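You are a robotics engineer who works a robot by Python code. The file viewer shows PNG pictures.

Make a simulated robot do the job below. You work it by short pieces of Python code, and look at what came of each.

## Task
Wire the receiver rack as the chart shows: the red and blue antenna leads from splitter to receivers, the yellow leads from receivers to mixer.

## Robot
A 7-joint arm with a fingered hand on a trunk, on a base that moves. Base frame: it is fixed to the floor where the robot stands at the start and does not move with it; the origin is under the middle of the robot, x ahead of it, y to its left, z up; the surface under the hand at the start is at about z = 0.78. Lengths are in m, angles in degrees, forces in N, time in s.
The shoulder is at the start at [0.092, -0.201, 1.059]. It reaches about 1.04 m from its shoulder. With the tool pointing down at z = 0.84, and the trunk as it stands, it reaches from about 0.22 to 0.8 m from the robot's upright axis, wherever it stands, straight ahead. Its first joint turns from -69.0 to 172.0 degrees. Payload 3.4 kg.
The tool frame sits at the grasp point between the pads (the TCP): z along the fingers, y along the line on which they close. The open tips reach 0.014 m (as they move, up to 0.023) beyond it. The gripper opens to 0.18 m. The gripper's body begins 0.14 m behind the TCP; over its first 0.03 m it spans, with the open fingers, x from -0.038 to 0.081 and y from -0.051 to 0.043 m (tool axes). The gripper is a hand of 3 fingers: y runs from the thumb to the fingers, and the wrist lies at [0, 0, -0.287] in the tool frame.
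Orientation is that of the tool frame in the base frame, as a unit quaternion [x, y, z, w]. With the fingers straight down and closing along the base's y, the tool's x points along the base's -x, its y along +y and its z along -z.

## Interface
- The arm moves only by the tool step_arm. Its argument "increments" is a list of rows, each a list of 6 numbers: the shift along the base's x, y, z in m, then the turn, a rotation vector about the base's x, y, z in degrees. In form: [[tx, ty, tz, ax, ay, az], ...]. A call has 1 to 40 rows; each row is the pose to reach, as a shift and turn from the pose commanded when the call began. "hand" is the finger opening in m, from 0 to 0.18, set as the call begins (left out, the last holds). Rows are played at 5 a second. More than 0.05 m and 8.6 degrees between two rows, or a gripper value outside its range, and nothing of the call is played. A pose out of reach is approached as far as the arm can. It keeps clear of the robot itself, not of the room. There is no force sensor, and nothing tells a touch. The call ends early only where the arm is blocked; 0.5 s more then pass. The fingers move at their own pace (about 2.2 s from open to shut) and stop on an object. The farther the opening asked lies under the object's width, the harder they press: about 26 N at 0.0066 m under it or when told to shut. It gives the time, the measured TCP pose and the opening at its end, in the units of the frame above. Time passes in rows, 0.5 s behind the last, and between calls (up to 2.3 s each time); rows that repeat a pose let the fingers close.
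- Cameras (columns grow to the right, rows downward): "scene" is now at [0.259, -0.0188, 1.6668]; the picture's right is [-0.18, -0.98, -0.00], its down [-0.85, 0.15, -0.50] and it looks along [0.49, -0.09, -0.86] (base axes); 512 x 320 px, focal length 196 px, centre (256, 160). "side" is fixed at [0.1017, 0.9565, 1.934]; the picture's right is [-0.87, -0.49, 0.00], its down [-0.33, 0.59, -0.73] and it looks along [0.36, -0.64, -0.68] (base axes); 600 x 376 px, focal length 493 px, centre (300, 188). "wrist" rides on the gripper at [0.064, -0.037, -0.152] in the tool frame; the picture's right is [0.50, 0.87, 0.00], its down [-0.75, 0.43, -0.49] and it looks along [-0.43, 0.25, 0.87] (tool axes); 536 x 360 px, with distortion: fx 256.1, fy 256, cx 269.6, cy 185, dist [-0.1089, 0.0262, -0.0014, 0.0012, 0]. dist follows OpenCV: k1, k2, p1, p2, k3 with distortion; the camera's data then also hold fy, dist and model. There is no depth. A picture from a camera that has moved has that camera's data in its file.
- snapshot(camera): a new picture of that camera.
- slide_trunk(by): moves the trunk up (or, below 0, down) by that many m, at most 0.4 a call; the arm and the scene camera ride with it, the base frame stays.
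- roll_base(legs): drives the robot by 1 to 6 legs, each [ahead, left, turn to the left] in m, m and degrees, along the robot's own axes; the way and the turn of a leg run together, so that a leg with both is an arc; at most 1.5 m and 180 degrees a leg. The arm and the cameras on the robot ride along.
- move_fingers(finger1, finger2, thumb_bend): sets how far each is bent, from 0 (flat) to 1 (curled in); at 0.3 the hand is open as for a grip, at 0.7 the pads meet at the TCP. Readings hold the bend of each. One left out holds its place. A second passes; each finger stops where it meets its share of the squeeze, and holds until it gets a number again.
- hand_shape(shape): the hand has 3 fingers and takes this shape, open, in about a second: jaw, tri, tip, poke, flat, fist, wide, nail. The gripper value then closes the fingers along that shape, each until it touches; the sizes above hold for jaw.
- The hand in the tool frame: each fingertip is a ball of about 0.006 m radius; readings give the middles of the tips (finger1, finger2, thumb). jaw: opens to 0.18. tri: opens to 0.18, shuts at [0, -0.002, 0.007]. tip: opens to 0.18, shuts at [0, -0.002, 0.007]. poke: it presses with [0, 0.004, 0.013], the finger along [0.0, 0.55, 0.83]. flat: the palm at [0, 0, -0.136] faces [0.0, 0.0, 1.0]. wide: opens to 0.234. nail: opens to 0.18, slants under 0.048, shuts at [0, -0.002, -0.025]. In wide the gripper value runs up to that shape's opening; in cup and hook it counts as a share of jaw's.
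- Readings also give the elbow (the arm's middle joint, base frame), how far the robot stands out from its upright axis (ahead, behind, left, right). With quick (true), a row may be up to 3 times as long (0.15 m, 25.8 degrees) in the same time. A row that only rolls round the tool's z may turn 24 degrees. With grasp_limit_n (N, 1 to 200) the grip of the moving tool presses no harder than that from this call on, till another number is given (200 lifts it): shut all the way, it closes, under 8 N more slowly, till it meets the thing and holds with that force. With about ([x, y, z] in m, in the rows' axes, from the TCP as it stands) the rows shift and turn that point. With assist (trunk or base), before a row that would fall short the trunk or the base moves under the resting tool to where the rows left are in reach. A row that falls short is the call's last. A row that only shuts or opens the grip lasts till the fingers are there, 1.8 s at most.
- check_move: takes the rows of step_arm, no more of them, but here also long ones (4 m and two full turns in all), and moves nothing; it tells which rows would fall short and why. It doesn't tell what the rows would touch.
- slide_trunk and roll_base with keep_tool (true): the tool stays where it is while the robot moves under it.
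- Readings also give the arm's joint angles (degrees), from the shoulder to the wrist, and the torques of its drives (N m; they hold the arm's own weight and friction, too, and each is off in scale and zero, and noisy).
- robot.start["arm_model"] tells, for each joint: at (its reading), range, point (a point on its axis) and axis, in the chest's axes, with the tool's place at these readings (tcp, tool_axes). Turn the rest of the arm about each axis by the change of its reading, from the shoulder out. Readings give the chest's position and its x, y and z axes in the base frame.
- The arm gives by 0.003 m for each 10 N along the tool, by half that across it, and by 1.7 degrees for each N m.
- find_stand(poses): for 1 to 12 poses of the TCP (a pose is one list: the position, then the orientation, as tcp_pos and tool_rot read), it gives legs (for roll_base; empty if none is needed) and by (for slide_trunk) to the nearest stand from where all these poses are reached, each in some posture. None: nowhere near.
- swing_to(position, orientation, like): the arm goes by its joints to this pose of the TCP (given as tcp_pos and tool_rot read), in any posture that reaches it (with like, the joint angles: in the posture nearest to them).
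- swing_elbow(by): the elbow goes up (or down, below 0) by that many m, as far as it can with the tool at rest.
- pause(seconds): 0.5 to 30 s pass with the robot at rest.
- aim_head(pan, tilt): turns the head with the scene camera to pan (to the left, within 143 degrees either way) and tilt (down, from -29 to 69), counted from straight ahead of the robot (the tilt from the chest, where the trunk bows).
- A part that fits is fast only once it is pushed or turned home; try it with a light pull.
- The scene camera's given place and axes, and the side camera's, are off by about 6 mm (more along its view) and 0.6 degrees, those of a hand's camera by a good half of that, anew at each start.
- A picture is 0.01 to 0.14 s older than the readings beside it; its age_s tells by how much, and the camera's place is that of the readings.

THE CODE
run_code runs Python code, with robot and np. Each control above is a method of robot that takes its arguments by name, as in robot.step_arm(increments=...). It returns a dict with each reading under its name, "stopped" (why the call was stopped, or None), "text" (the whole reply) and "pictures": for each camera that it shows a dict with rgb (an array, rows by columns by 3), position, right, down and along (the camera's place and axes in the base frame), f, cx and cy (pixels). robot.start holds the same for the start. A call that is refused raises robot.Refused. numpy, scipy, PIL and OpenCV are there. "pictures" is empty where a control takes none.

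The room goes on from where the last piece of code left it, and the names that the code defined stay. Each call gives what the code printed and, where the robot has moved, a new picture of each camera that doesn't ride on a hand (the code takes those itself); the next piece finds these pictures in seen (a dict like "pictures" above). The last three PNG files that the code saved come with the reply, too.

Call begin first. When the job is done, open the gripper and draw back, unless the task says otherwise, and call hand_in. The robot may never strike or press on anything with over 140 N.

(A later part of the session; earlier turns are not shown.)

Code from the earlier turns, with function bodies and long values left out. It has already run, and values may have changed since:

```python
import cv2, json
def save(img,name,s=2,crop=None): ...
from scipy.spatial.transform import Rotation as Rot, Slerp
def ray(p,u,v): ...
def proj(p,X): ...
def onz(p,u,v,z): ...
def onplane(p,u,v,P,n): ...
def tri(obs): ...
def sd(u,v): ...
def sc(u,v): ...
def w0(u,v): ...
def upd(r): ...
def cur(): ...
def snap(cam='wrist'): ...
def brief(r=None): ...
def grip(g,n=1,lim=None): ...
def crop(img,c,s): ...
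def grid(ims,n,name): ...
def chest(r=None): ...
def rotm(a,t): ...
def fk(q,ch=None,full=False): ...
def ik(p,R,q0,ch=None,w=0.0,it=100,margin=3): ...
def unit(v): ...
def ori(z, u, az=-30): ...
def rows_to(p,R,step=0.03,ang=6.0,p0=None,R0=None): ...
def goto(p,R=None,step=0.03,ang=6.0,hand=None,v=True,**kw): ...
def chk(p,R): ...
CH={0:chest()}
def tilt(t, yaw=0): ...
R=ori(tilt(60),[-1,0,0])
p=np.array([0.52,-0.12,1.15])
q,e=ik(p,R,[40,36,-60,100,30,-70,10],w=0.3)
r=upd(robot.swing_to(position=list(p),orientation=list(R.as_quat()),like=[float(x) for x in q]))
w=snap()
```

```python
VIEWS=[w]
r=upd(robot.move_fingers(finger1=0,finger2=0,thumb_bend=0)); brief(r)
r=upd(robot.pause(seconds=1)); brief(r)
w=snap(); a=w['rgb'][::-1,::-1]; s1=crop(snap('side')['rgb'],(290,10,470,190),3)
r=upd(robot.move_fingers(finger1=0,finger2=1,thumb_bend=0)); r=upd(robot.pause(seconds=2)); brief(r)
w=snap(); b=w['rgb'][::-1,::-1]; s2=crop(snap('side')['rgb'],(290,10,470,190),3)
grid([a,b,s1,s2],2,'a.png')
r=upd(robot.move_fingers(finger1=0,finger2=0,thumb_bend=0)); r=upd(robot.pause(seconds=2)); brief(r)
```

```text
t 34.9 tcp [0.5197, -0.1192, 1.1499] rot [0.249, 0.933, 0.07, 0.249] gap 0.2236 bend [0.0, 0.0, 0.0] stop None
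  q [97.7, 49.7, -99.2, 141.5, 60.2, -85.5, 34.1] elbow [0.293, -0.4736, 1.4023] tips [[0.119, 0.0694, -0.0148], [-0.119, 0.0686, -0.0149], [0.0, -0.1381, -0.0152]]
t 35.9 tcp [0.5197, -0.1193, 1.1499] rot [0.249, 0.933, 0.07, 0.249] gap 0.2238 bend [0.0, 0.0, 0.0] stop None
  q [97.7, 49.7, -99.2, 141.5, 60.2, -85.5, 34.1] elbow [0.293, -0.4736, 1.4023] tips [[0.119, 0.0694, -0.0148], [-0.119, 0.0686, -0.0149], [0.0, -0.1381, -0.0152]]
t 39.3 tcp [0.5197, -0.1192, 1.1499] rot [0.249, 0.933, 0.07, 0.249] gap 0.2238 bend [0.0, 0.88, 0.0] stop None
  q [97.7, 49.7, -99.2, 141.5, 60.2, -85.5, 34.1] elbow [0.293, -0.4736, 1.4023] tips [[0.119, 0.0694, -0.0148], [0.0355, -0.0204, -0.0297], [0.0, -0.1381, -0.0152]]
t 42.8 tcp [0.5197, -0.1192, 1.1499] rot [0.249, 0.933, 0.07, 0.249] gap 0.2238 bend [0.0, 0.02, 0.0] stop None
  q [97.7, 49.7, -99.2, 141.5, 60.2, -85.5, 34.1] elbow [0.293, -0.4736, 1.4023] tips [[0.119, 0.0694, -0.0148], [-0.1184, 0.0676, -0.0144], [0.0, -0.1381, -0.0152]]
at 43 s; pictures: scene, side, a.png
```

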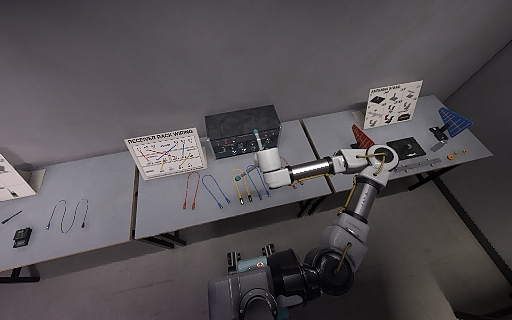

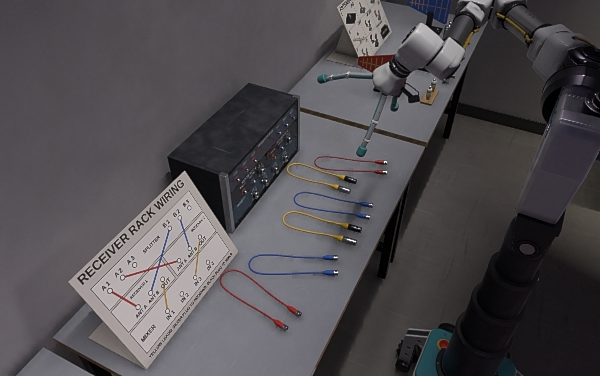

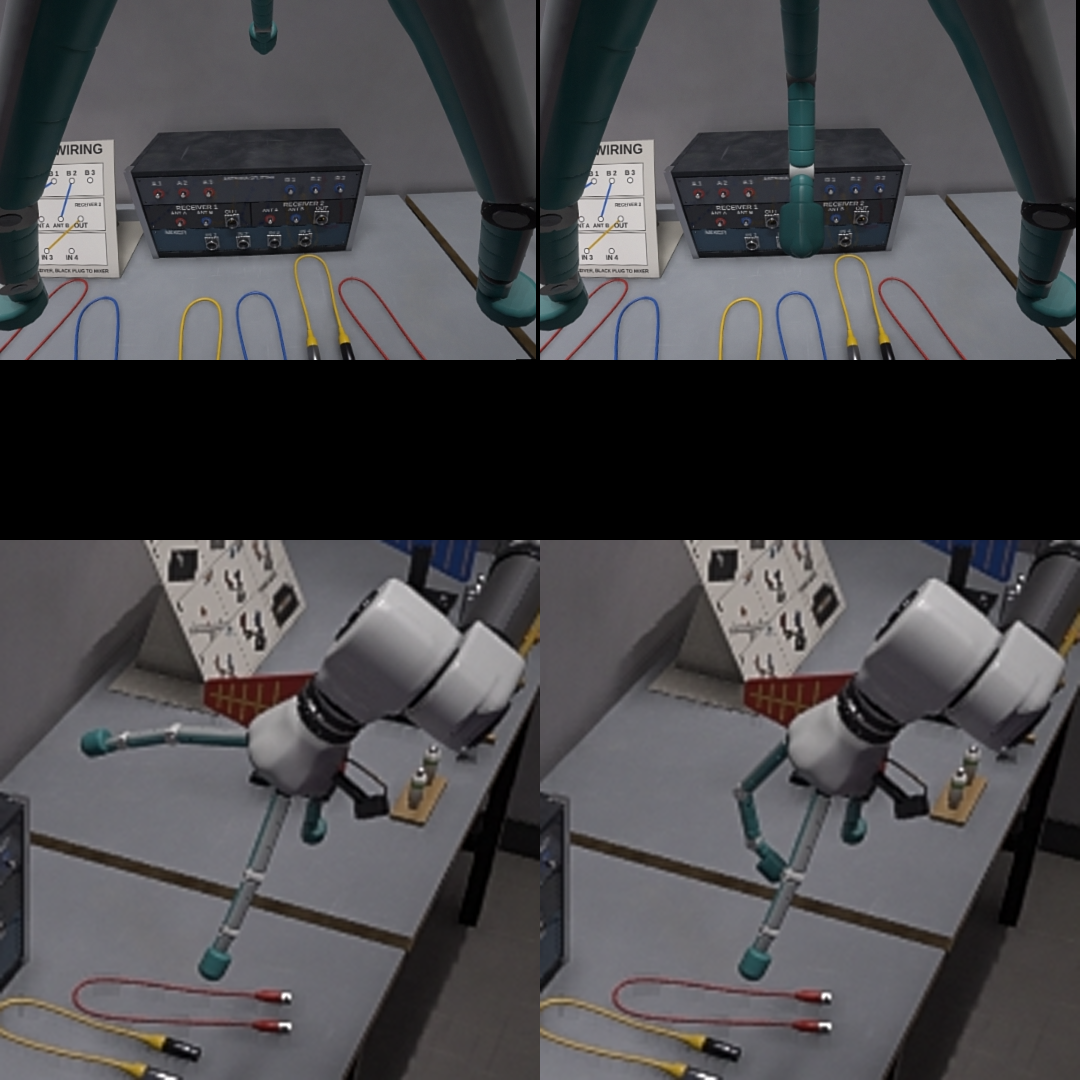

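```python
print('chart BR',tri([sd(565,545),sc(543,383)]))
print('chart TR',tri([sd(403,303),sc(468,148)]))
print('chart BL',tri([sd(290,895),sc(188,452)]))
print('chart TL',tri([sd(57,635),sc(35,217)]))
R=ori(tilt(35),[0,0,-1])
goto([0.62,-0.12,1.02],R)
VIEWS.append(snap())
goto([0.73,-0.12,0.94],R)
w=snap();VIEWS.append(w); save(w['rgb'][::-1,::-1],'w.png',2)
```

```text
chart BR (array([0.7338, 0.2079, 0.7779]), [0.0, 0.0])
chart TR (array([0.8847, 0.2122, 1.0413]), [0.0013, 0.0013])
chart BL (array([0.7173, 0.6276, 0.7811]), [0.0014, 0.0014])
chart TL (array([0.8648, 0.6329, 1.0463]), [0.001, 0.001])
goto err mm [ 0.9 -0.3 -1.3] deg 0.42 q [75.4, 45.2, -115.1, 123.6, 2.0, -75.5, 46.4] stop None
goto err mm [-0.8  0.3  1.3] deg 0.34 q [71.0, 36.2, -113.9, 96.3, 1.3, -57.6, 48.5] stop None
at 46 s; pictures: scene, side, w.png
```

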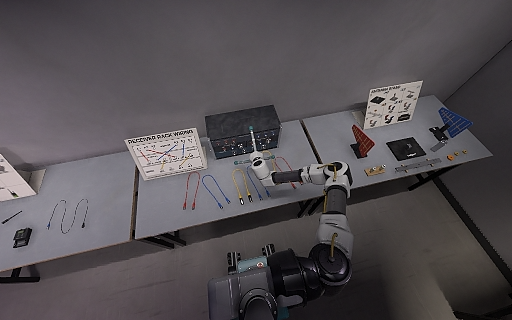

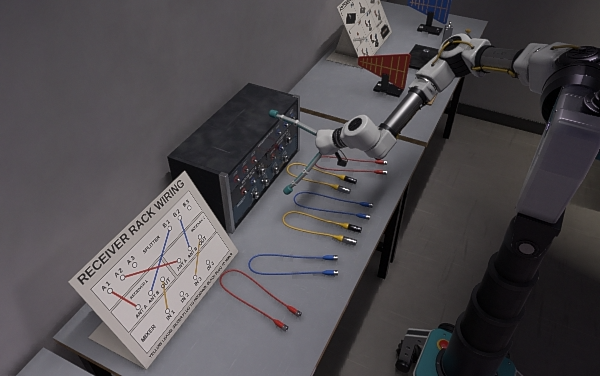

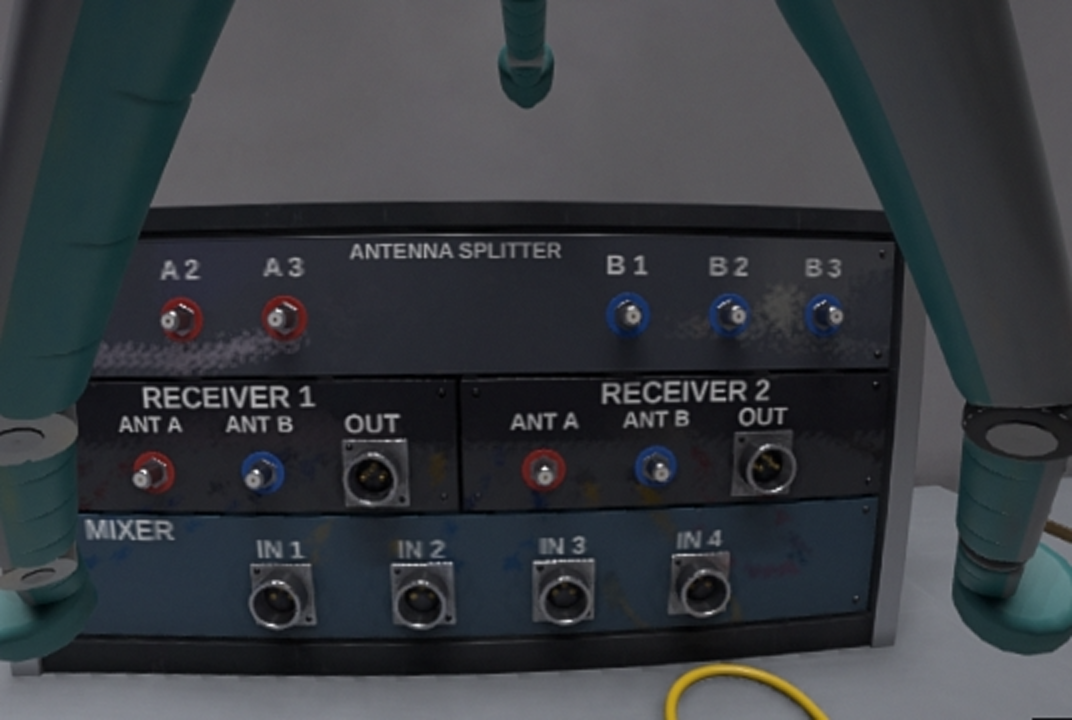

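```python
R=ori(tilt(30),[0,0,-1])
for p in ([0.755,-0.2,0.95],[0.75,-0.04,0.95],[0.74,0.05,0.95],[0.71,0.0,0.865],[0.715,-0.1,0.865],[0.72,-0.2,0.865]):
    if p[2]<0.9 and cur()[0][2]>0.9: goto([p[0],cur()[0][1]-0.02,0.95],R,v=False)
    goto(p,R); VIEWS.append(snap())
grid([v['rgb'][::-1,::-1] for v in VIEWS[3:]],2,'a.png')
save(VIEWS[-1]['rgb'][::-1,::-1],'b.png',5,(130,110,380,280))
save(VIEWS[-3]['rgb'][::-1,::-1],'c.png',5,(130,110,380,280))
```

```text
goto err mm [ 0.6 -0.8 -0.4] deg 0.35 q [69.4, 43.8, -112.6, 92.0, -9.1, -48.0, 52.1] stop None
goto err mm [ 0.3  0.9 -1. ] deg 0.36 q [68.5, 25.6, -111.7, 89.1, -1.6, -62.5, 50.5] stop None
goto err mm [-0.3  0.5  1.2] deg 0.5 q [68.1, 14.7, -111.8, 84.3, 1.8, -67.7, 50.1] stop None
goto err mm [ 1.  -0.7 -0.8] deg 0.26 q [60.6, 18.6, -115.0, 80.4, -8.3, -63.6, 57.2] stop None
goto err mm [-1.5 -0.6 -0.2] deg 0.39 q [62.0, 30.5, -116.1, 85.3, -13.6, -57.4, 60.2] stop None
goto err mm [1.5 0.2 0.5] deg 0.18 q [63.5, 40.7, -117.2, 85.5, -19.1, -48.7, 63.6] stop None
at 56 s; pictures: scene, side, a.png, b.png, c.png
```

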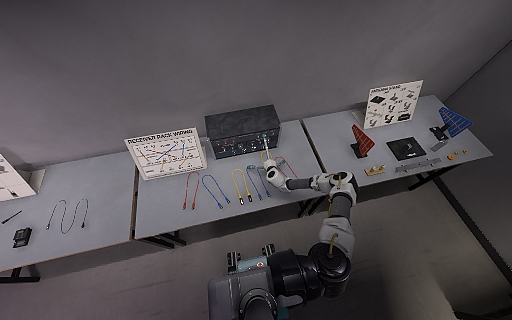

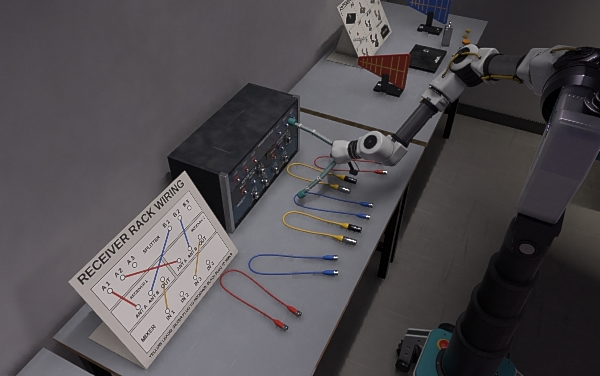

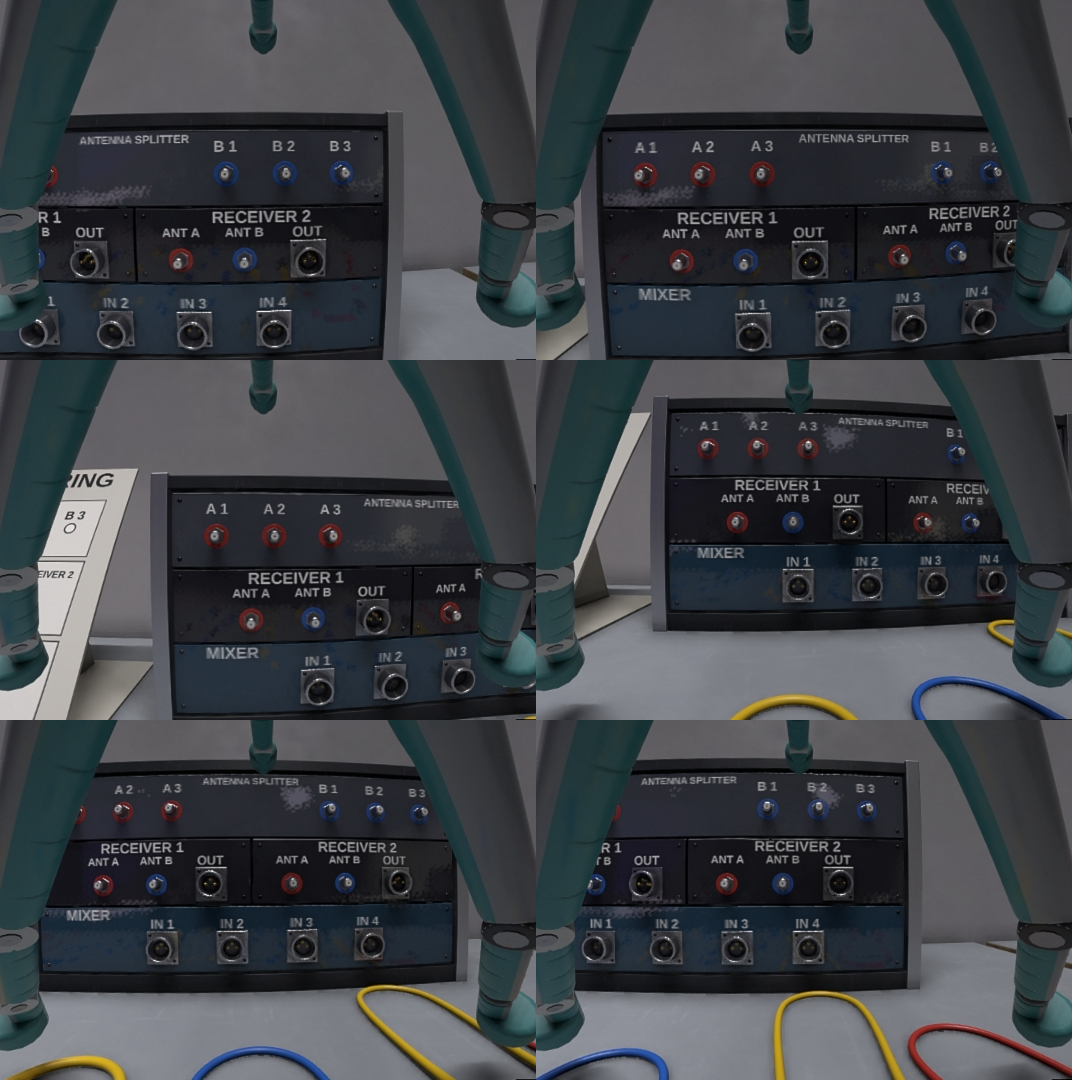

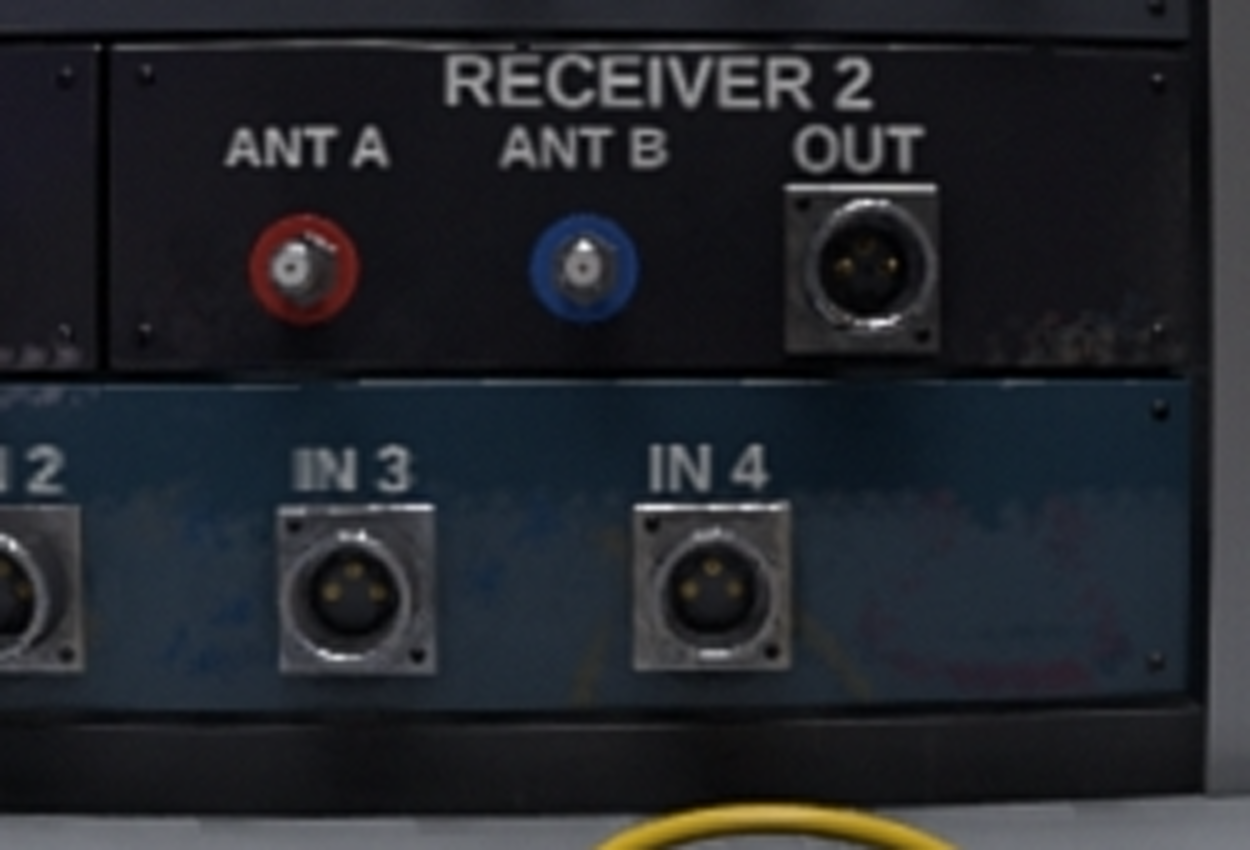

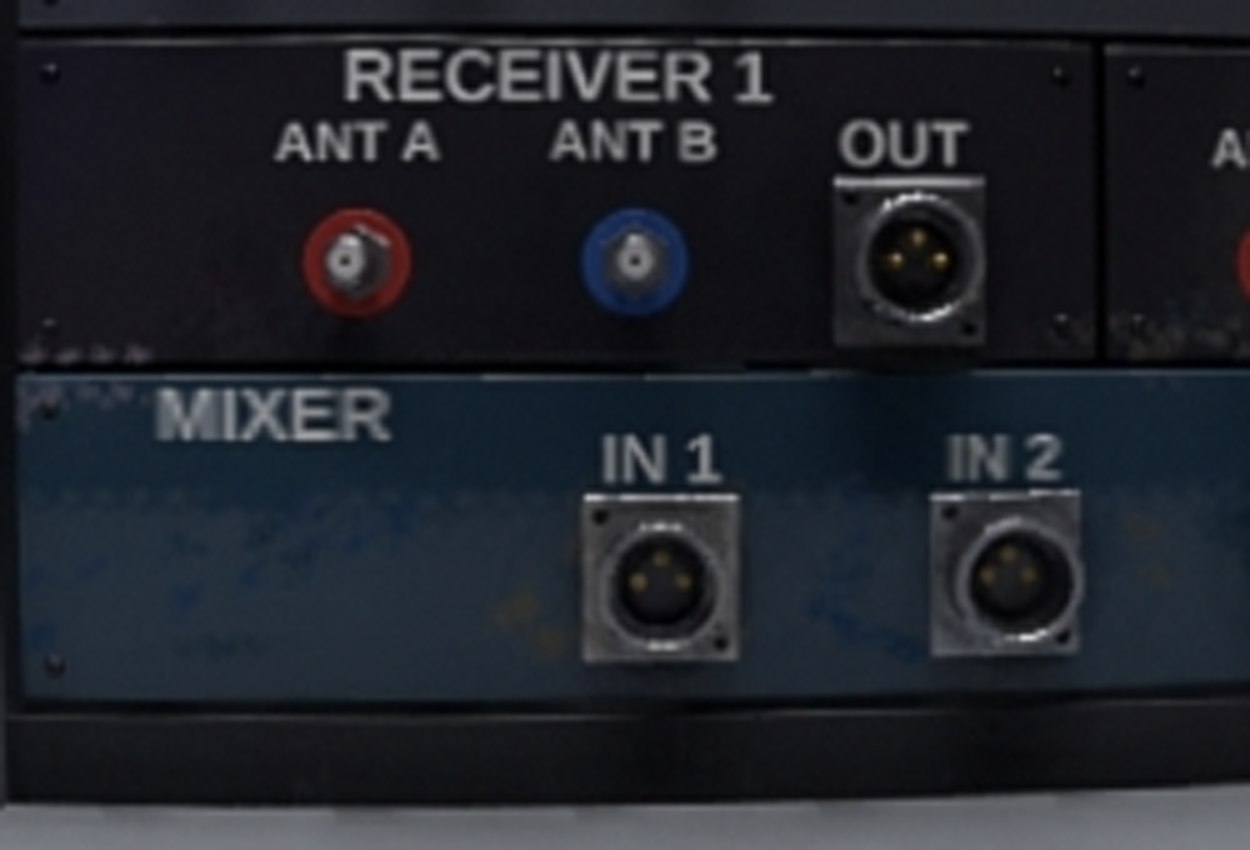

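```python
goto([0.62,-0.2,0.95],ori(tilt(45),[0,0,-1]))
Rd=ori([0,0,-1],[-1,0,0])
goto([0.55,-0.3,0.9],Rd)
TV=[]
for p in ([0.56,-0.33,0.82],[0.56,-0.2,0.82],[0.54,-0.03,0.82]):
    goto(p,Rd); TV.append(snap())
for i,n in enumerate('abc'): save(TV[i]['rgb'][::-1,::-1],n+'.png',3,(80,100,456,360))
```

```text
goto err mm [-1.7  1.4 -0.8] deg 0.13 q [79.1, 52.8, -121.9, 118.5, 8.4, -59.4, 44.3] stop None
goto err mm [ 1.7 -0.2  0.6] deg 0.26 q [90.6, 51.3, -119.8, 102.9, 82.6, -61.5, -6.4] stop None
goto err mm [-0.2 -1.1 -0.3] deg 0.16 q [82.7, 48.1, -121.2, 92.0, 82.1, -53.9, -12.1] stop None
goto err mm [-0.8  0.4  1.3] deg 0.34 q [81.7, 37.1, -119.9, 95.1, 78.2, -56.5, 3.4] stop None
goto err mm [-1.4  1.1  0.8] deg 0.32 q [78.5, 20.6, -116.7, 93.2, 75.1, -60.4, 19.3] stop None
at 64 s; pictures: scene, side, a.png, b.png, c.png
```

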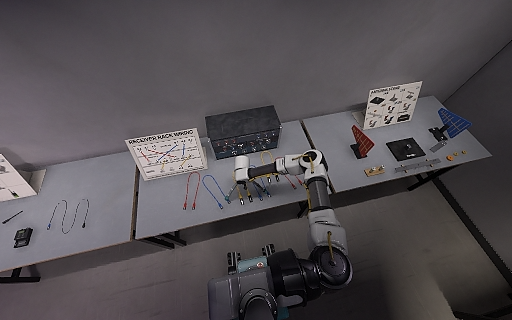

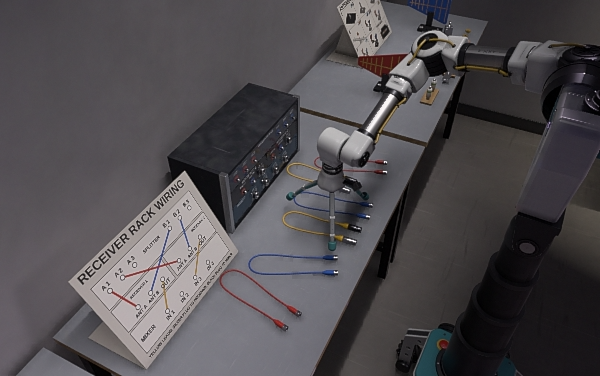

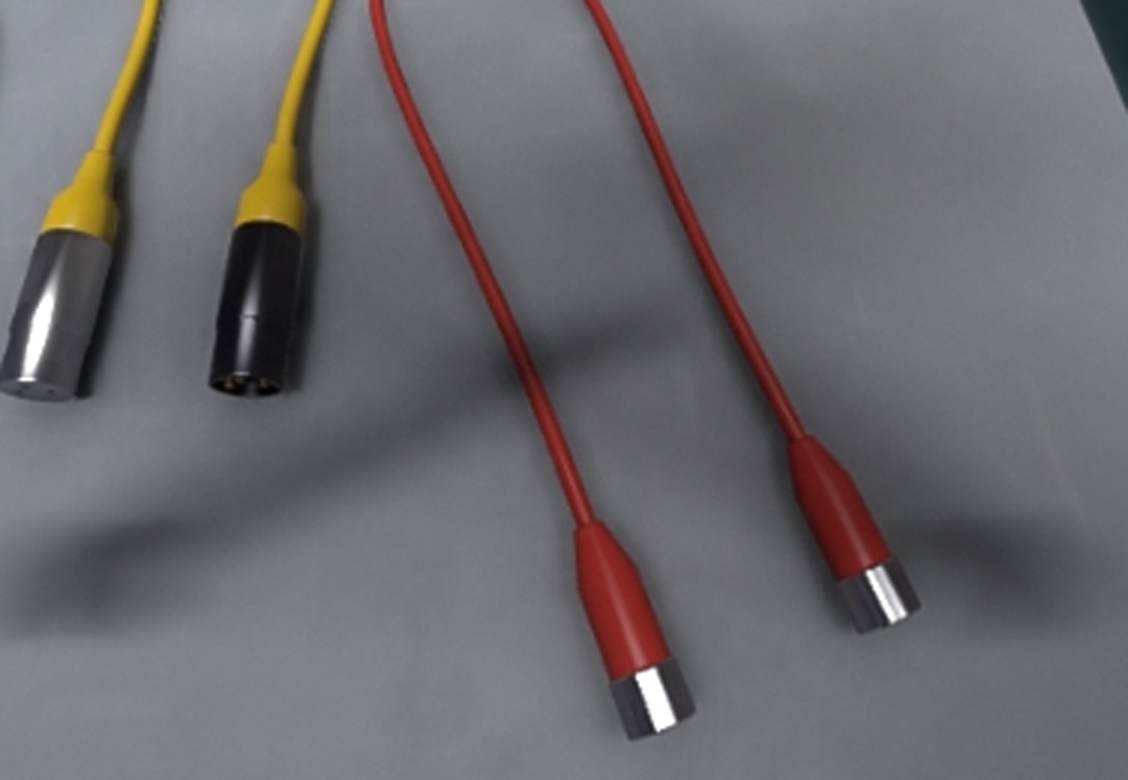

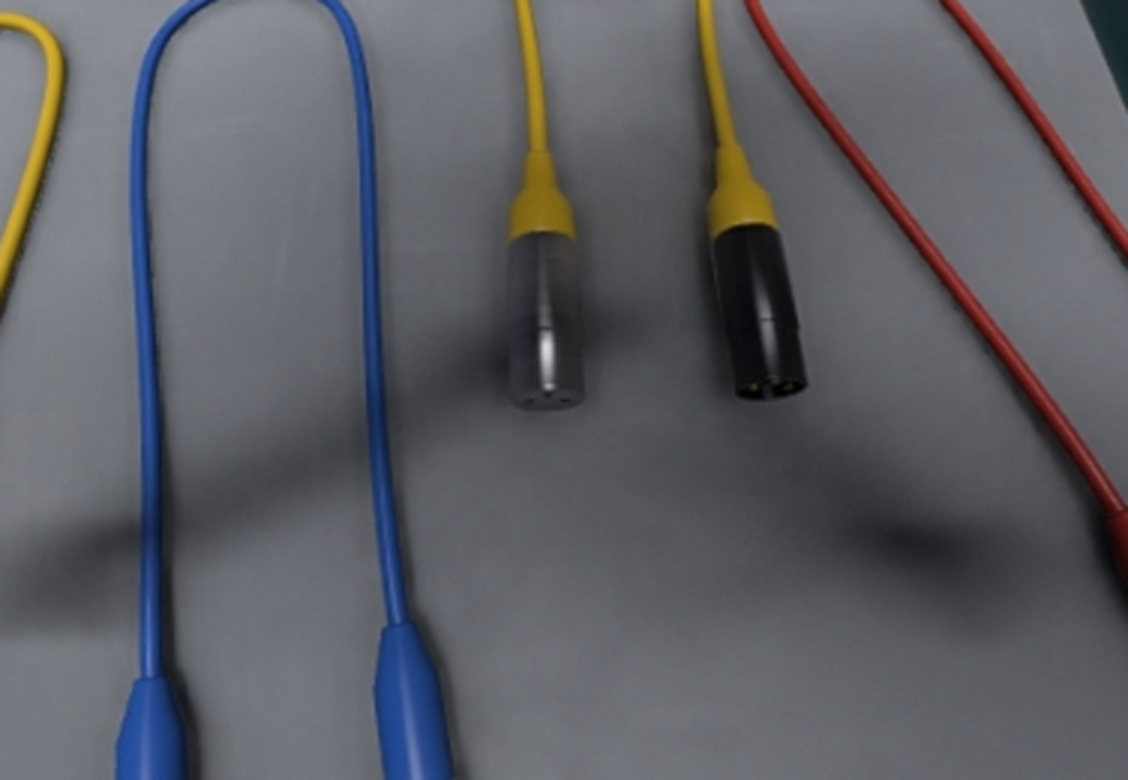

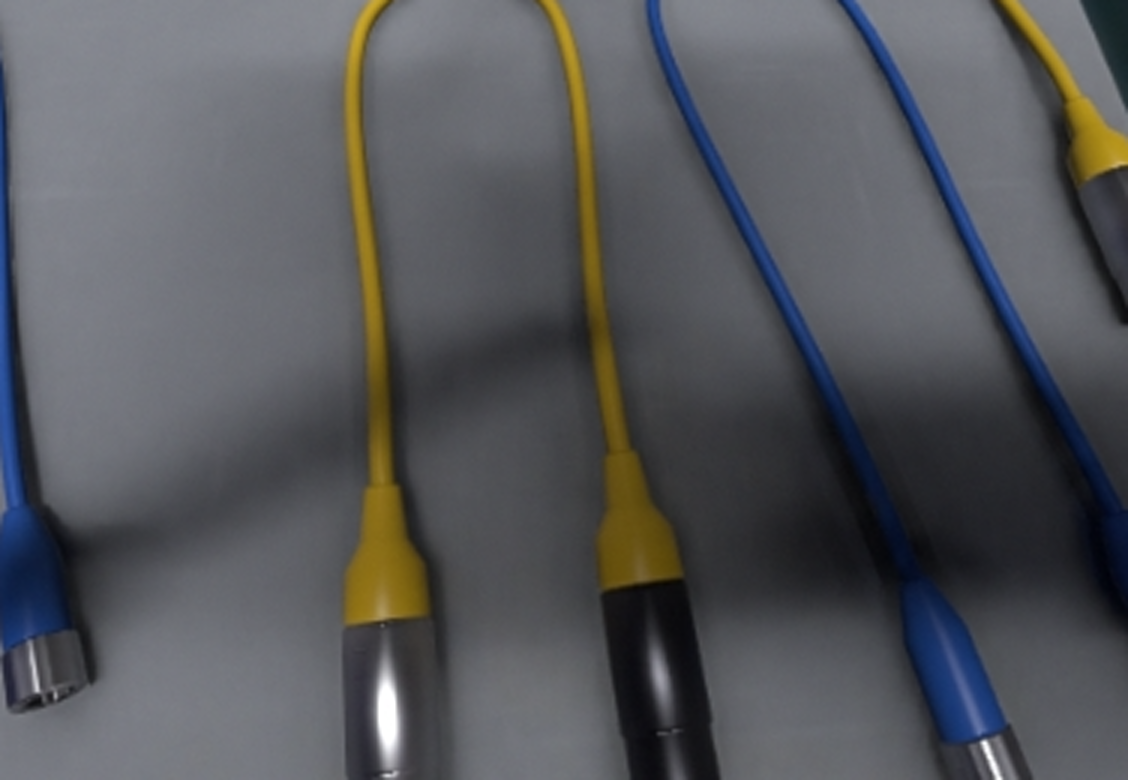

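```python
Rf=ori(tilt(52),[0,0,-1])
goto([0.48,-0.03,0.88],ori(tilt(70),[-1,0,0]))
FV=[]
for p in ([0.47,-0.03,0.835],[0.47,-0.15,0.835],[0.55,-0.25,0.85],[0.48,-0.37,0.84]):
    goto(p,Rf); FV.append(snap())
grid([v['rgb'][::-1,::-1] for v in FV],2,'a.png')
```

```text
goto err mm [ 1.1  0.4 -1.3] deg 0.33 q [81.1, 28.4, -124.0, 121.6, 39.6, -69.1, 51.1] stop None
goto err mm [ 0.2 -1.4 -0.3] deg 0.22 q [63.5, 28.2, -125.9, 117.5, 5.7, -81.1, 60.4] stop None
goto err mm [1.7 0.1 0.3] deg 0.36 q [59.6, 48.0, -122.7, 121.6, -4.1, -70.2, 52.3] stop None
goto err mm [-1.2  1.7  0.1] deg 0.38 q [66.5, 58.0, -121.3, 114.5, 1.1, -52.7, 45.3] stop None
goto err mm [ 1.6 -0.9 -1.4] deg 0.4 q [61.2, 75.7, -121.6, 113.7, -12.4, -37.7, 47.0] stop None
at 71 s; pictures: scene, side, a.png
```

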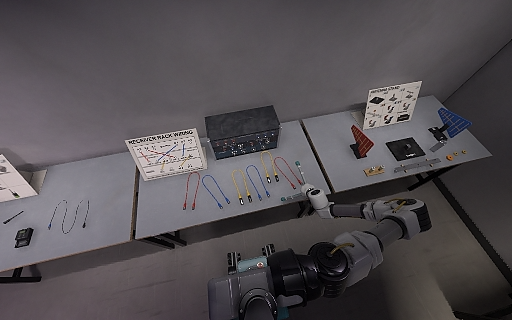

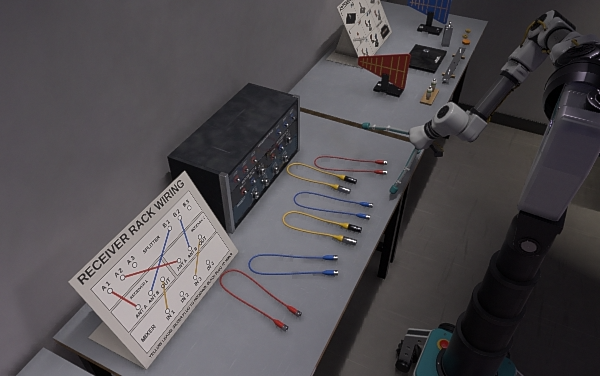

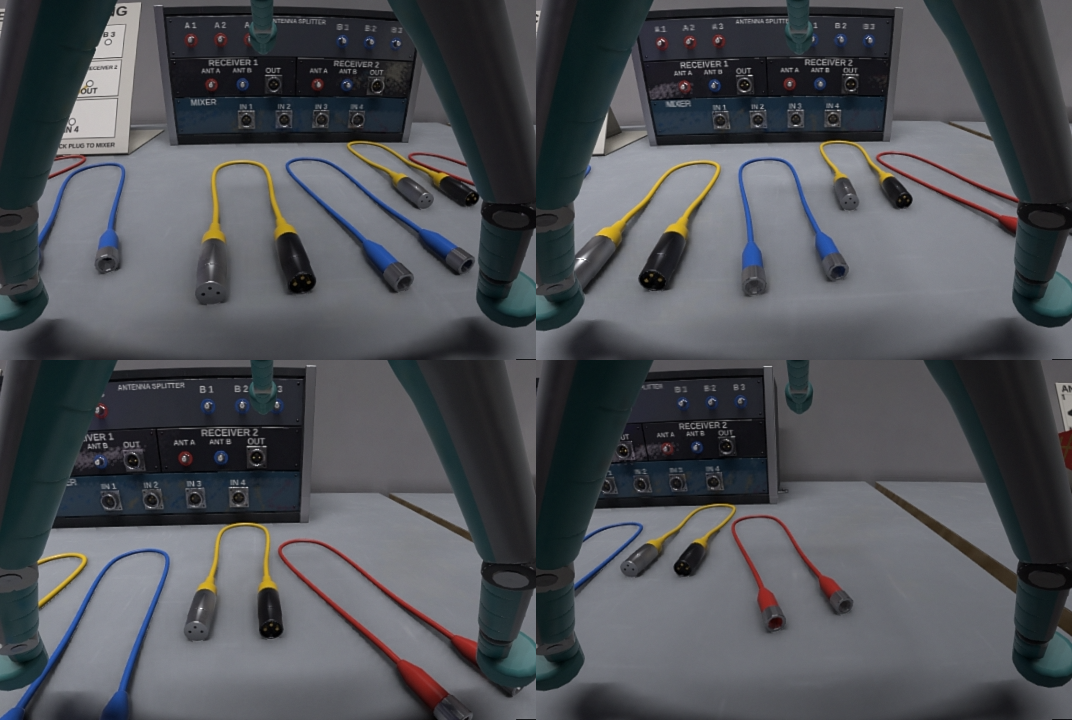

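```python
F=[v['rgb'][::-1,::-1] for v in FV]
def gam(a,g=0.7): return (255*(a/255.)**g).astype(np.uint8)
def cc(img,u,v,h=25,s=8): return gam(crop(img,(max(0,u-h),max(0,v-h),u+h,v+h),s))
grid([cc(F[0],107,258),cc(F[0],211,285),cc(F[0],298,276),cc(F[1],218,278),cc(F[1],299,264),cc(F[2],198,265),cc(F[2],270,263),cc(F[3],238,258),cc(F[3],305,240)],3,'a.png')
```

```text
at 71 s; pictures: a.png
```

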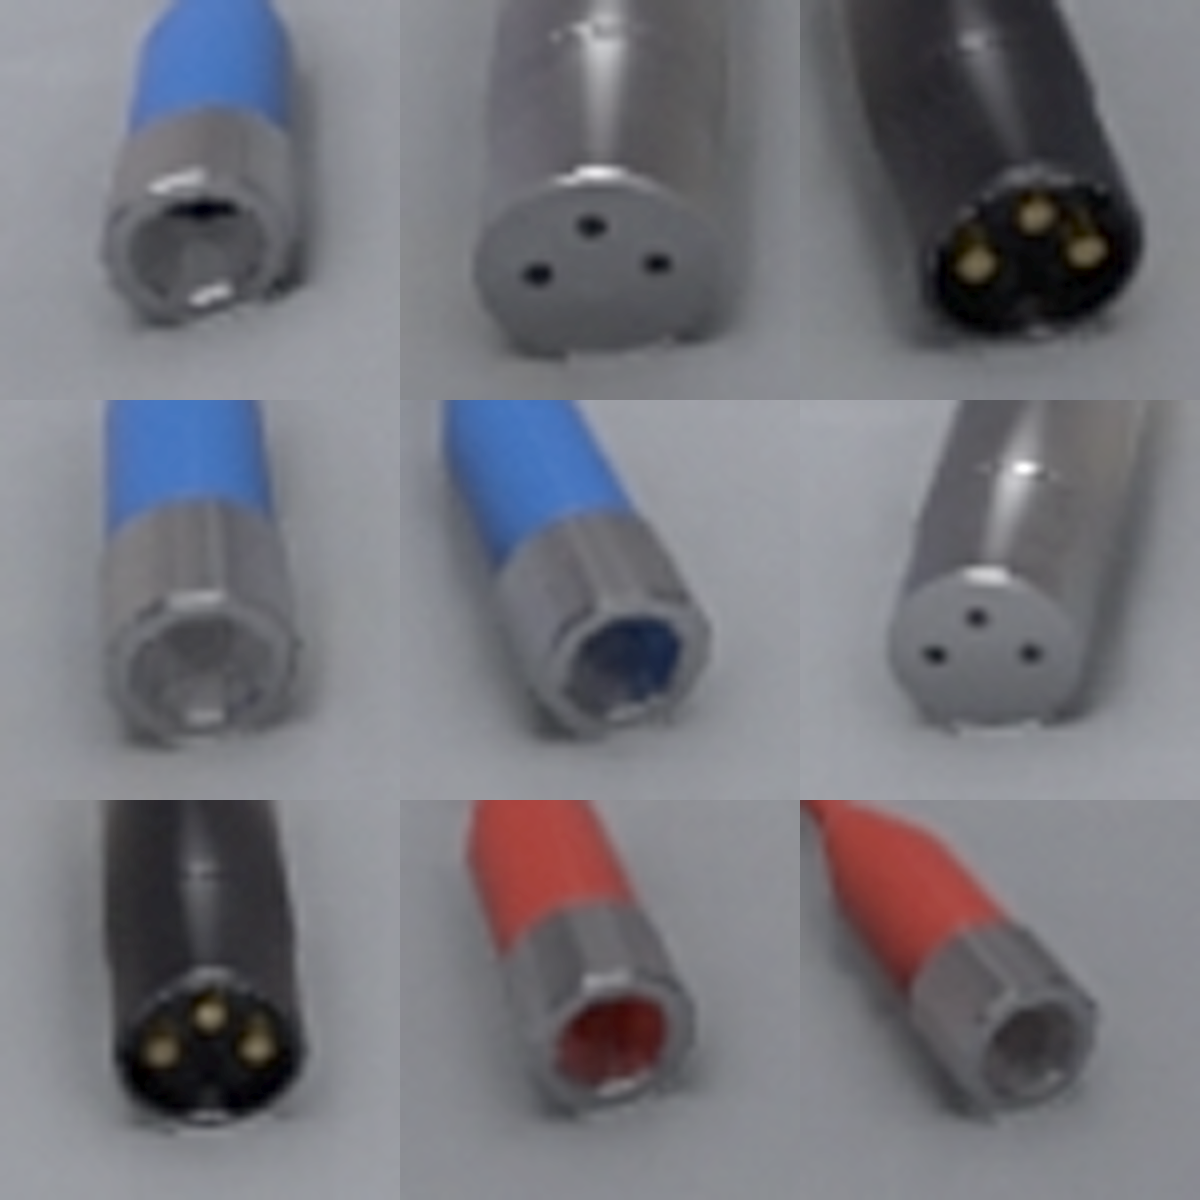

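```python
goto([0.55,-0.25,0.98],ori(tilt(45),[0,0,-1]))
def rolled(t,yaw,roll):
    z=tilt(t,yaw); return Rot.from_rotvec(z*np.radians(roll))*ori(z,[0,0,-1])
CV=[]
for p,t,yw,ro in (([0.68,-0.1,0.97],30,0,0),([0.69,-0.1,0.97],30,15,-45),([0.70,-0.08,0.97],20,20,-90),([0.70,-0.08,0.97],15,10,-135),([0.69,-0.1,0.97],30,0,-45),([0.69,-0.1,0.97],30,-10,45),([0.70,-0.1,0.97],20,-15,90),([0.68,-0.1,0.97],45,30,20),([0.68,-0.1,0.97],45,-20,0)):
    goto(p,rolled(t,yw,ro)); CV.append(snap())
grid([v['rgb'][::-1,::-1] for v in CV],3,'a.png')
```

```text
goto err mm [-3.8 -1.5  0.2] deg 0.33 q [75.3, 67.2, -119.8, 130.8, 2.3, -60.9, 40.0] stop None
goto err mm [2.7 0.6 0.5] deg 0.3 q [68.4, 37.6, -113.3, 105.5, -6.4, -67.9, 50.5] stop None
goto err mm [ 0.   0.6 -0.5] deg 0.32 q [77.9, 42.9, -124.8, 103.0, -16.1, -46.3, 11.5] stop None
goto err mm [-1.4  0.4  1.3] deg 0.16 q [73.8, 41.1, -124.7, 94.5, -37.2, -44.7, -18.8] stop None
goto err mm [-0.6 -1.4 -1.2] deg 0.09 q [69.4, 36.0, -123.9, 93.8, -33.2, -60.7, -64.5] stop None
goto err mm [ 1.1  0.2 -0.6] deg 0.39 q [51.8, 37.9, -91.6, 103.3, -10.0, -65.8, -9.8] stop None
goto err mm [ 0.5 -0.2 -0.6] deg 0.16 q [29.6, 23.2, -61.2, 98.4, -20.8, -73.6, 61.2] stop None
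goto err mm [-1.7  1.   2.1] deg 0.28 q [20.4, 13.0, -50.4, 88.4, -43.3, -65.8, 108.0] stop None
goto err mm [ 1.8 -0.5  1.4] deg 0.37 q [63.5, 48.6, -93.6, 106.8, 28.2, -39.1, 14.6] stop None
goto err mm [-1.   0.2 -1.6] deg 0.36 q [60.9, 28.4, -92.3, 101.7, 16.6, -87.5, 41.3] stop None
at 98 s; pictures: scene, side, a.png
```

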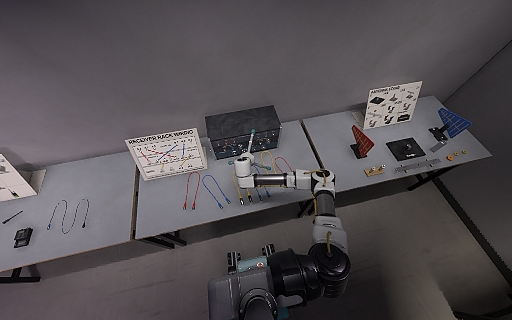

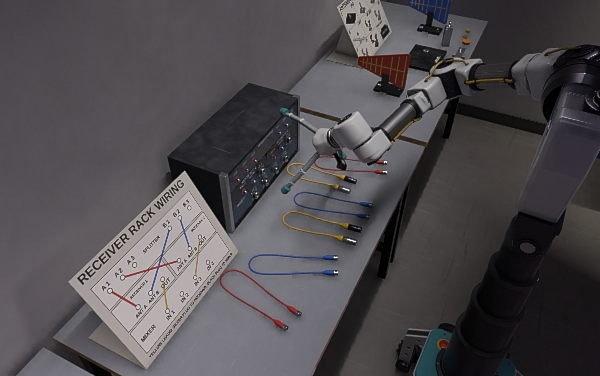

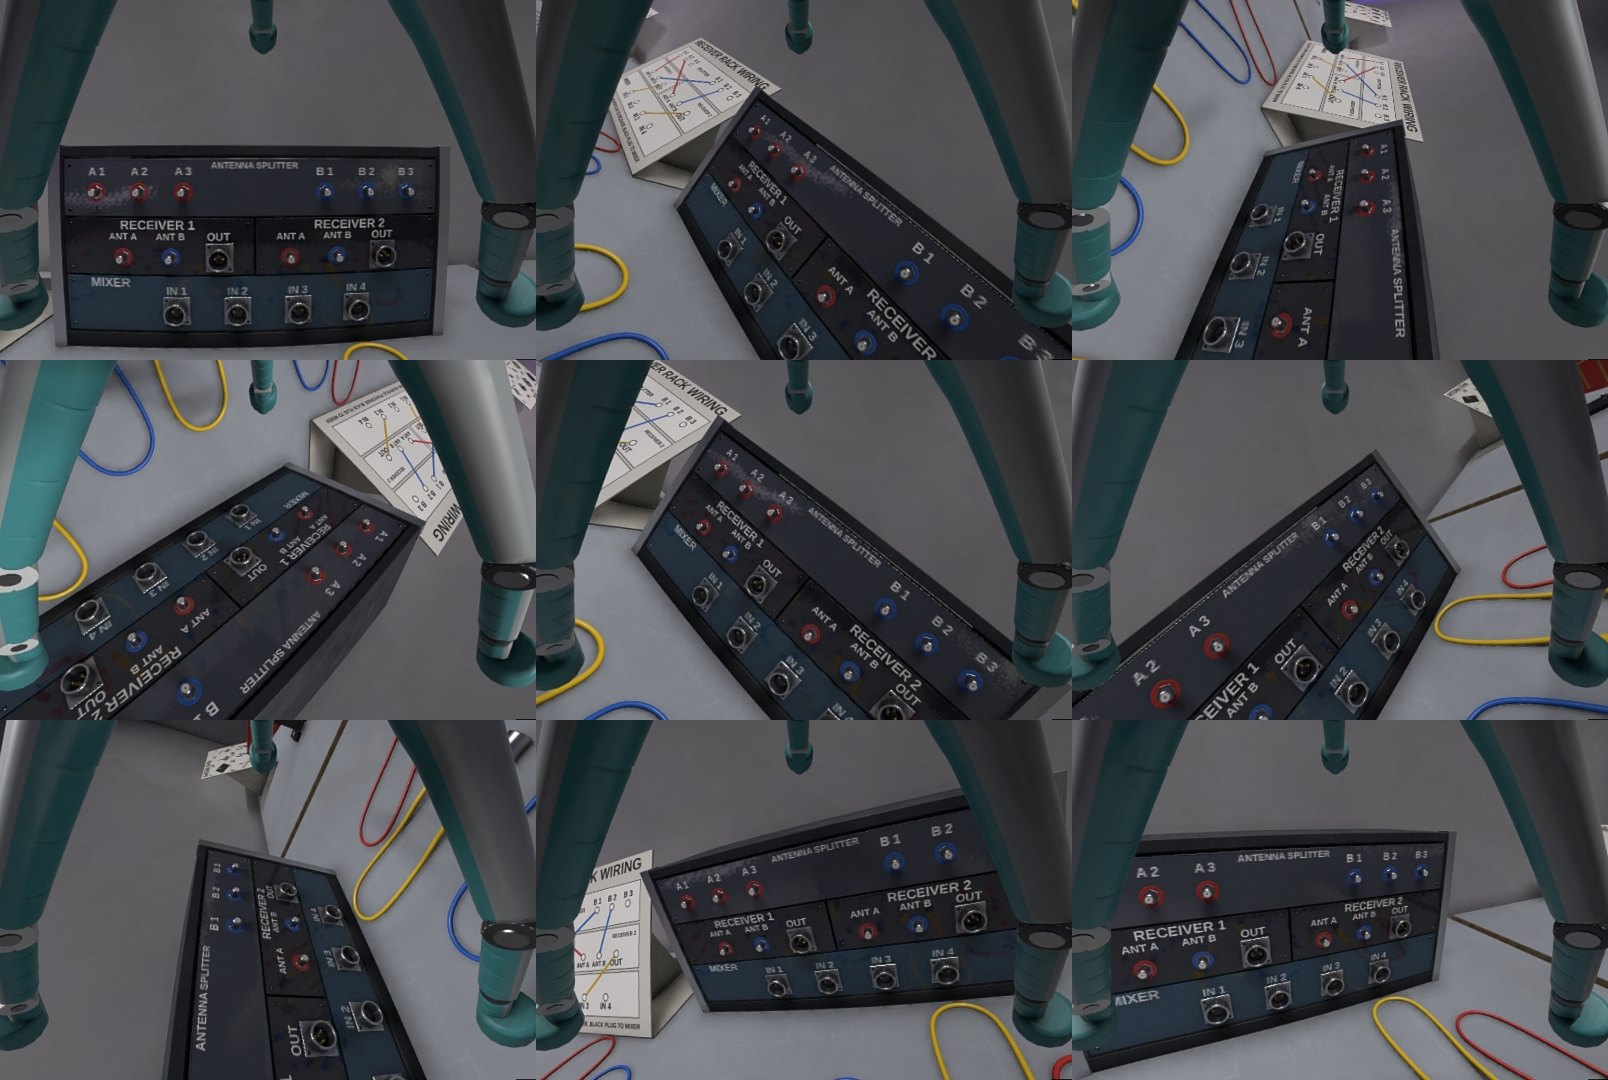

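```python
from scipy.optimize import least_squares
def ortho(p,O,ex,ey,w,h,res,interp=cv2.INTER_CUBIC):
    # O: centre; ex right, ey down; w,h in m
    nx,ny=int(round(w/res)),int(round(h/res))
    gx,gy=np.meshgrid((np.arange(nx)-(nx-1)/2)*res,(np.arange(ny)-(ny-1)/2)*res)
    X=np.array(O)+gx[...,None]*np.array(ex)+gy[...,None]*np.array(ey)
    Xf=X.reshape(-1,3)
    uv=proj(p,Xf).reshape(ny,nx,2).astype(np.float32)
    c=(Xf-p['position'])@np.array([p['right'],p['down'],p['along']]).T
    bad=((c[:,2]<0.01)|(np.hypot(c[:,0],c[:,1])>1.6*c[:,2])).reshape(ny,nx)
    uv[bad]=-100
    return cv2.remap(p['rgb'],uv[...,0],uv[...,1],interp)
PO=np.array([0.818,-0.09,0.89]); yaw=np.radians(3)
PN=np.array([np.cos(yaw),np.sin(yaw),0]); PX=np.array([np.sin(yaw),-np.cos(yaw),0]); PY=np.array([0,0,-1.])
ALLV=VIEWS[1:]+CV
grid([ortho(v,PO,PX,PY,0.5,0.25,0.0005) for v in (CV[0],CV[4])],1,'a.png')
```

```text
at 98 s; pictures: a.png
```

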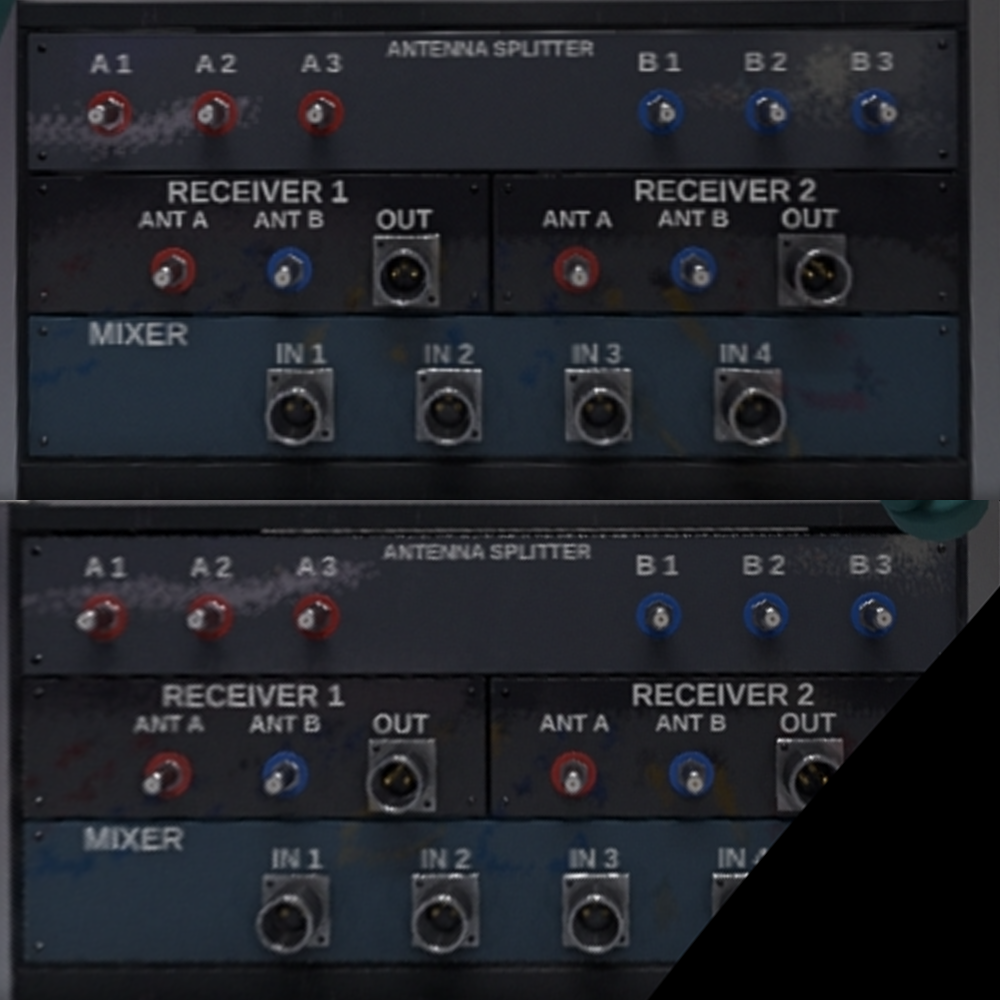

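```python
LAB=[(111,64,24),(215,64,24),(321,64,24),(430,49,45),(550,49,45),(660,62,24),(766,62,24),(872,62,24),(215,192,45),(305,192,45),(174,219,36),(289,219,36),(404,219,30),(680,191,45),(775,191,45),(577,219,36),(693,219,36),(809,218,30),(138,334,50),(300,353,28),(448,353,28),(596,353,28),(745,353,28)]
def raw(v): return v.get('rawp',v)
def corr(v,x):
    r=raw(v); M=np.array([r['right'],r['down'],r['along']]).T
    U,_,Vt=np.linalg.svd(M); M=U@Vt
    M2=M@Rot.from_rotvec(x[3:6]).as_matrix()
    q=dict(r); q['rawp']=r; q['position']=np.array(r['position'])+M@x[:3]; q['right'],q['down'],q['along']=M2.T
    return q
def gray(a): return cv2.cvtColor(a,cv2.COLOR_RGB2GRAY).astype(np.float32)
def subpk(m):
    _,mx,_,(i,j)=cv2.minMaxLoc(m)
    if i==0 or j==0 or i==m.shape[1]-1 or j==m.shape[0]-1: return None,mx
    dx=(m[j,i-1]-m[j,i+1])/(2*(m[j,i-1]-2*m[j,i]+m[j,i+1])); dy=(m[j-1,i]-m[j+1,i])/(2*(m[j-1,i]-2*m[j,i]+m[j+1,i]))
    return np.array([i+dx,j+dy]),mx
XC=np.zeros(6); res=0.0005
P0=[PO+PX*(u-499.5)*res+PY*(v-249.5)*res for u,v,h in LAB]
def match(v,vref,P,h,S=16):
    T=gray(ortho(vref,P,PX,PY,2*h*res,24*res,res)); I=gray(ortho(v,P,PX,PY,(2*h+2*S)*res,(24+2*S)*res,res))
    if (I==0).mean()>0.1: return None
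    pk,mx=subpk(cv2.matchTemplate(I,T,cv2.TM_CCOEFF_NORMED))
    if pk is None or mx<0.8: return None
    d=(pk-S)*res
    return proj(v,P+PX*d[0]+PY*d[1])
Ps=np.array(P0)
for itn in range(2):
    Vs=[corr(v,XC) for v in ALLV]; ref=corr(CV[0],XC)
    obs=[]
    for i,v in enumerate(Vs):
        for j,(u_,v_,h) in enumerate(LAB):
            uv=match(v,ref,Ps[j],h)
            if uv is not None and 5<uv[0]<531 and 5<uv[1]<355: obs.append((i,j,uv))
    oi=np.array([o[0] for o in obs]); oj=np.array([o[1] for o in obs]); ouv=np.array([o[2] for o in obs])
    def resid(x):
        P=x[6:].reshape(-1,3); out=np.zeros((len(obs),2))
        for i,v in enumerate(ALLV):
            m=oi==i
            if m.any(): out[m]=proj(corr(v,x[:6]),P[oj[m]])-ouv[m]
        return out.ravel()
    s=least_squares(resid,np.r_[XC,Ps.ravel()],loss='soft_l1',f_scale=0.5,x_scale=0.001)
    XC=s.x[:6]; Ps=s.x[6:].reshape(-1,3); e=resid(s.x).reshape(-1,2)
    print(len(obs),'XC mm',XC[:3]*1000,'deg',np.degrees(XC[3:]),'rms',np.sqrt((e**2).mean()))
    c=Ps.mean(0); n=np.linalg.svd(Ps-c)[2][2]; n*=np.sign(n[0]); print('plane',c,n,((Ps-c)@n*1000).round(1))
    PN=unit([n[0],n[1],0]); PX=np.array([PN[1],-PN[0],0]); PO=PO+PN*np.dot(c-PO,PN)
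for i in range(len(ALLV)): print(i,(oi==i).sum(),e[oi==i].mean(0).round(2),e[oi==i].std(0).round(2))
print(PO,PN,np.degrees(np.arctan2(PN[1],PN[0])))
```

```text
270 XC mm [-1.5654  2.6704 -0.7712] deg [-0.054   0.0136  0.1206] rms 0.5985819153477837
plane [ 0.7992 -0.083   0.928 ] [0.9989 0.0459 0.0029] [-0.1  0.3 -0.1 -0.1 -0.1 -0.2  0.   0.8 -0.1  0.2  0.  -0.2  0.1 -0.3 -0.4  0.1 -0.3 -0.3  0.1 -0.1  0.2 -0.   0.3]
323 XC mm [-1.419   2.9802 -0.662 ] deg [-0.0129 -0.0373  0.1267] rms 0.6001913486497263
plane [ 0.7988 -0.0832  0.9283] [0.999  0.0454 0.003 ] [-0.   0.3  0.  -0.2 -0.3  0.1  0.  -0.1  0.   0.1  0.3 -0.1 -0.1 -0.   0.2 -0.3 -0.   0.2  0.1 -0.4 -0.1 -0.2  0.4]
0 23 [0.37 0.89] [0.2  0.16]
1 22 [1.17 0.52] [0.17 0.11]
2 14 [-0.26 -0.07] [0.3  0.13]
3 22 [0.12 0.43] [0.13 0.16]
4 15 [ 0.35 -0.36] [0.22 0.14]
5 19 [-1.33  0.04] [0.09 0.14]
6 22 [0.82 0.02] [0.31 0.13]
7 15 [-0.19 -0.3 ] [0.52 0.34]
8 23 [0.   0.13] [0.13 0.06]
9 19 [-0.46 -0.76] [0.17 0.1 ]
10 15 [ 0.13 -0.25] [0.11 0.14]
11 18 [ 0.19 -0.04] [0.45 0.28]
12 22 [-0.24  0.22] [0.1  0.12]
13 17 [-1.26  0.47] [0.22 0.15]
14 14 [-0.68 -0.07] [0.3  0.09]
15 22 [ 0.01 -1.05] [0.25 0.19]
16 21 [ 0.01 -0.59] [0.17 0.11]
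[ 0.7991 -0.0909  0.89  ] [0.999  0.0454 0.    ] 2.6036626891119017
at 98 s; pictures: none, as the robot has not moved
```

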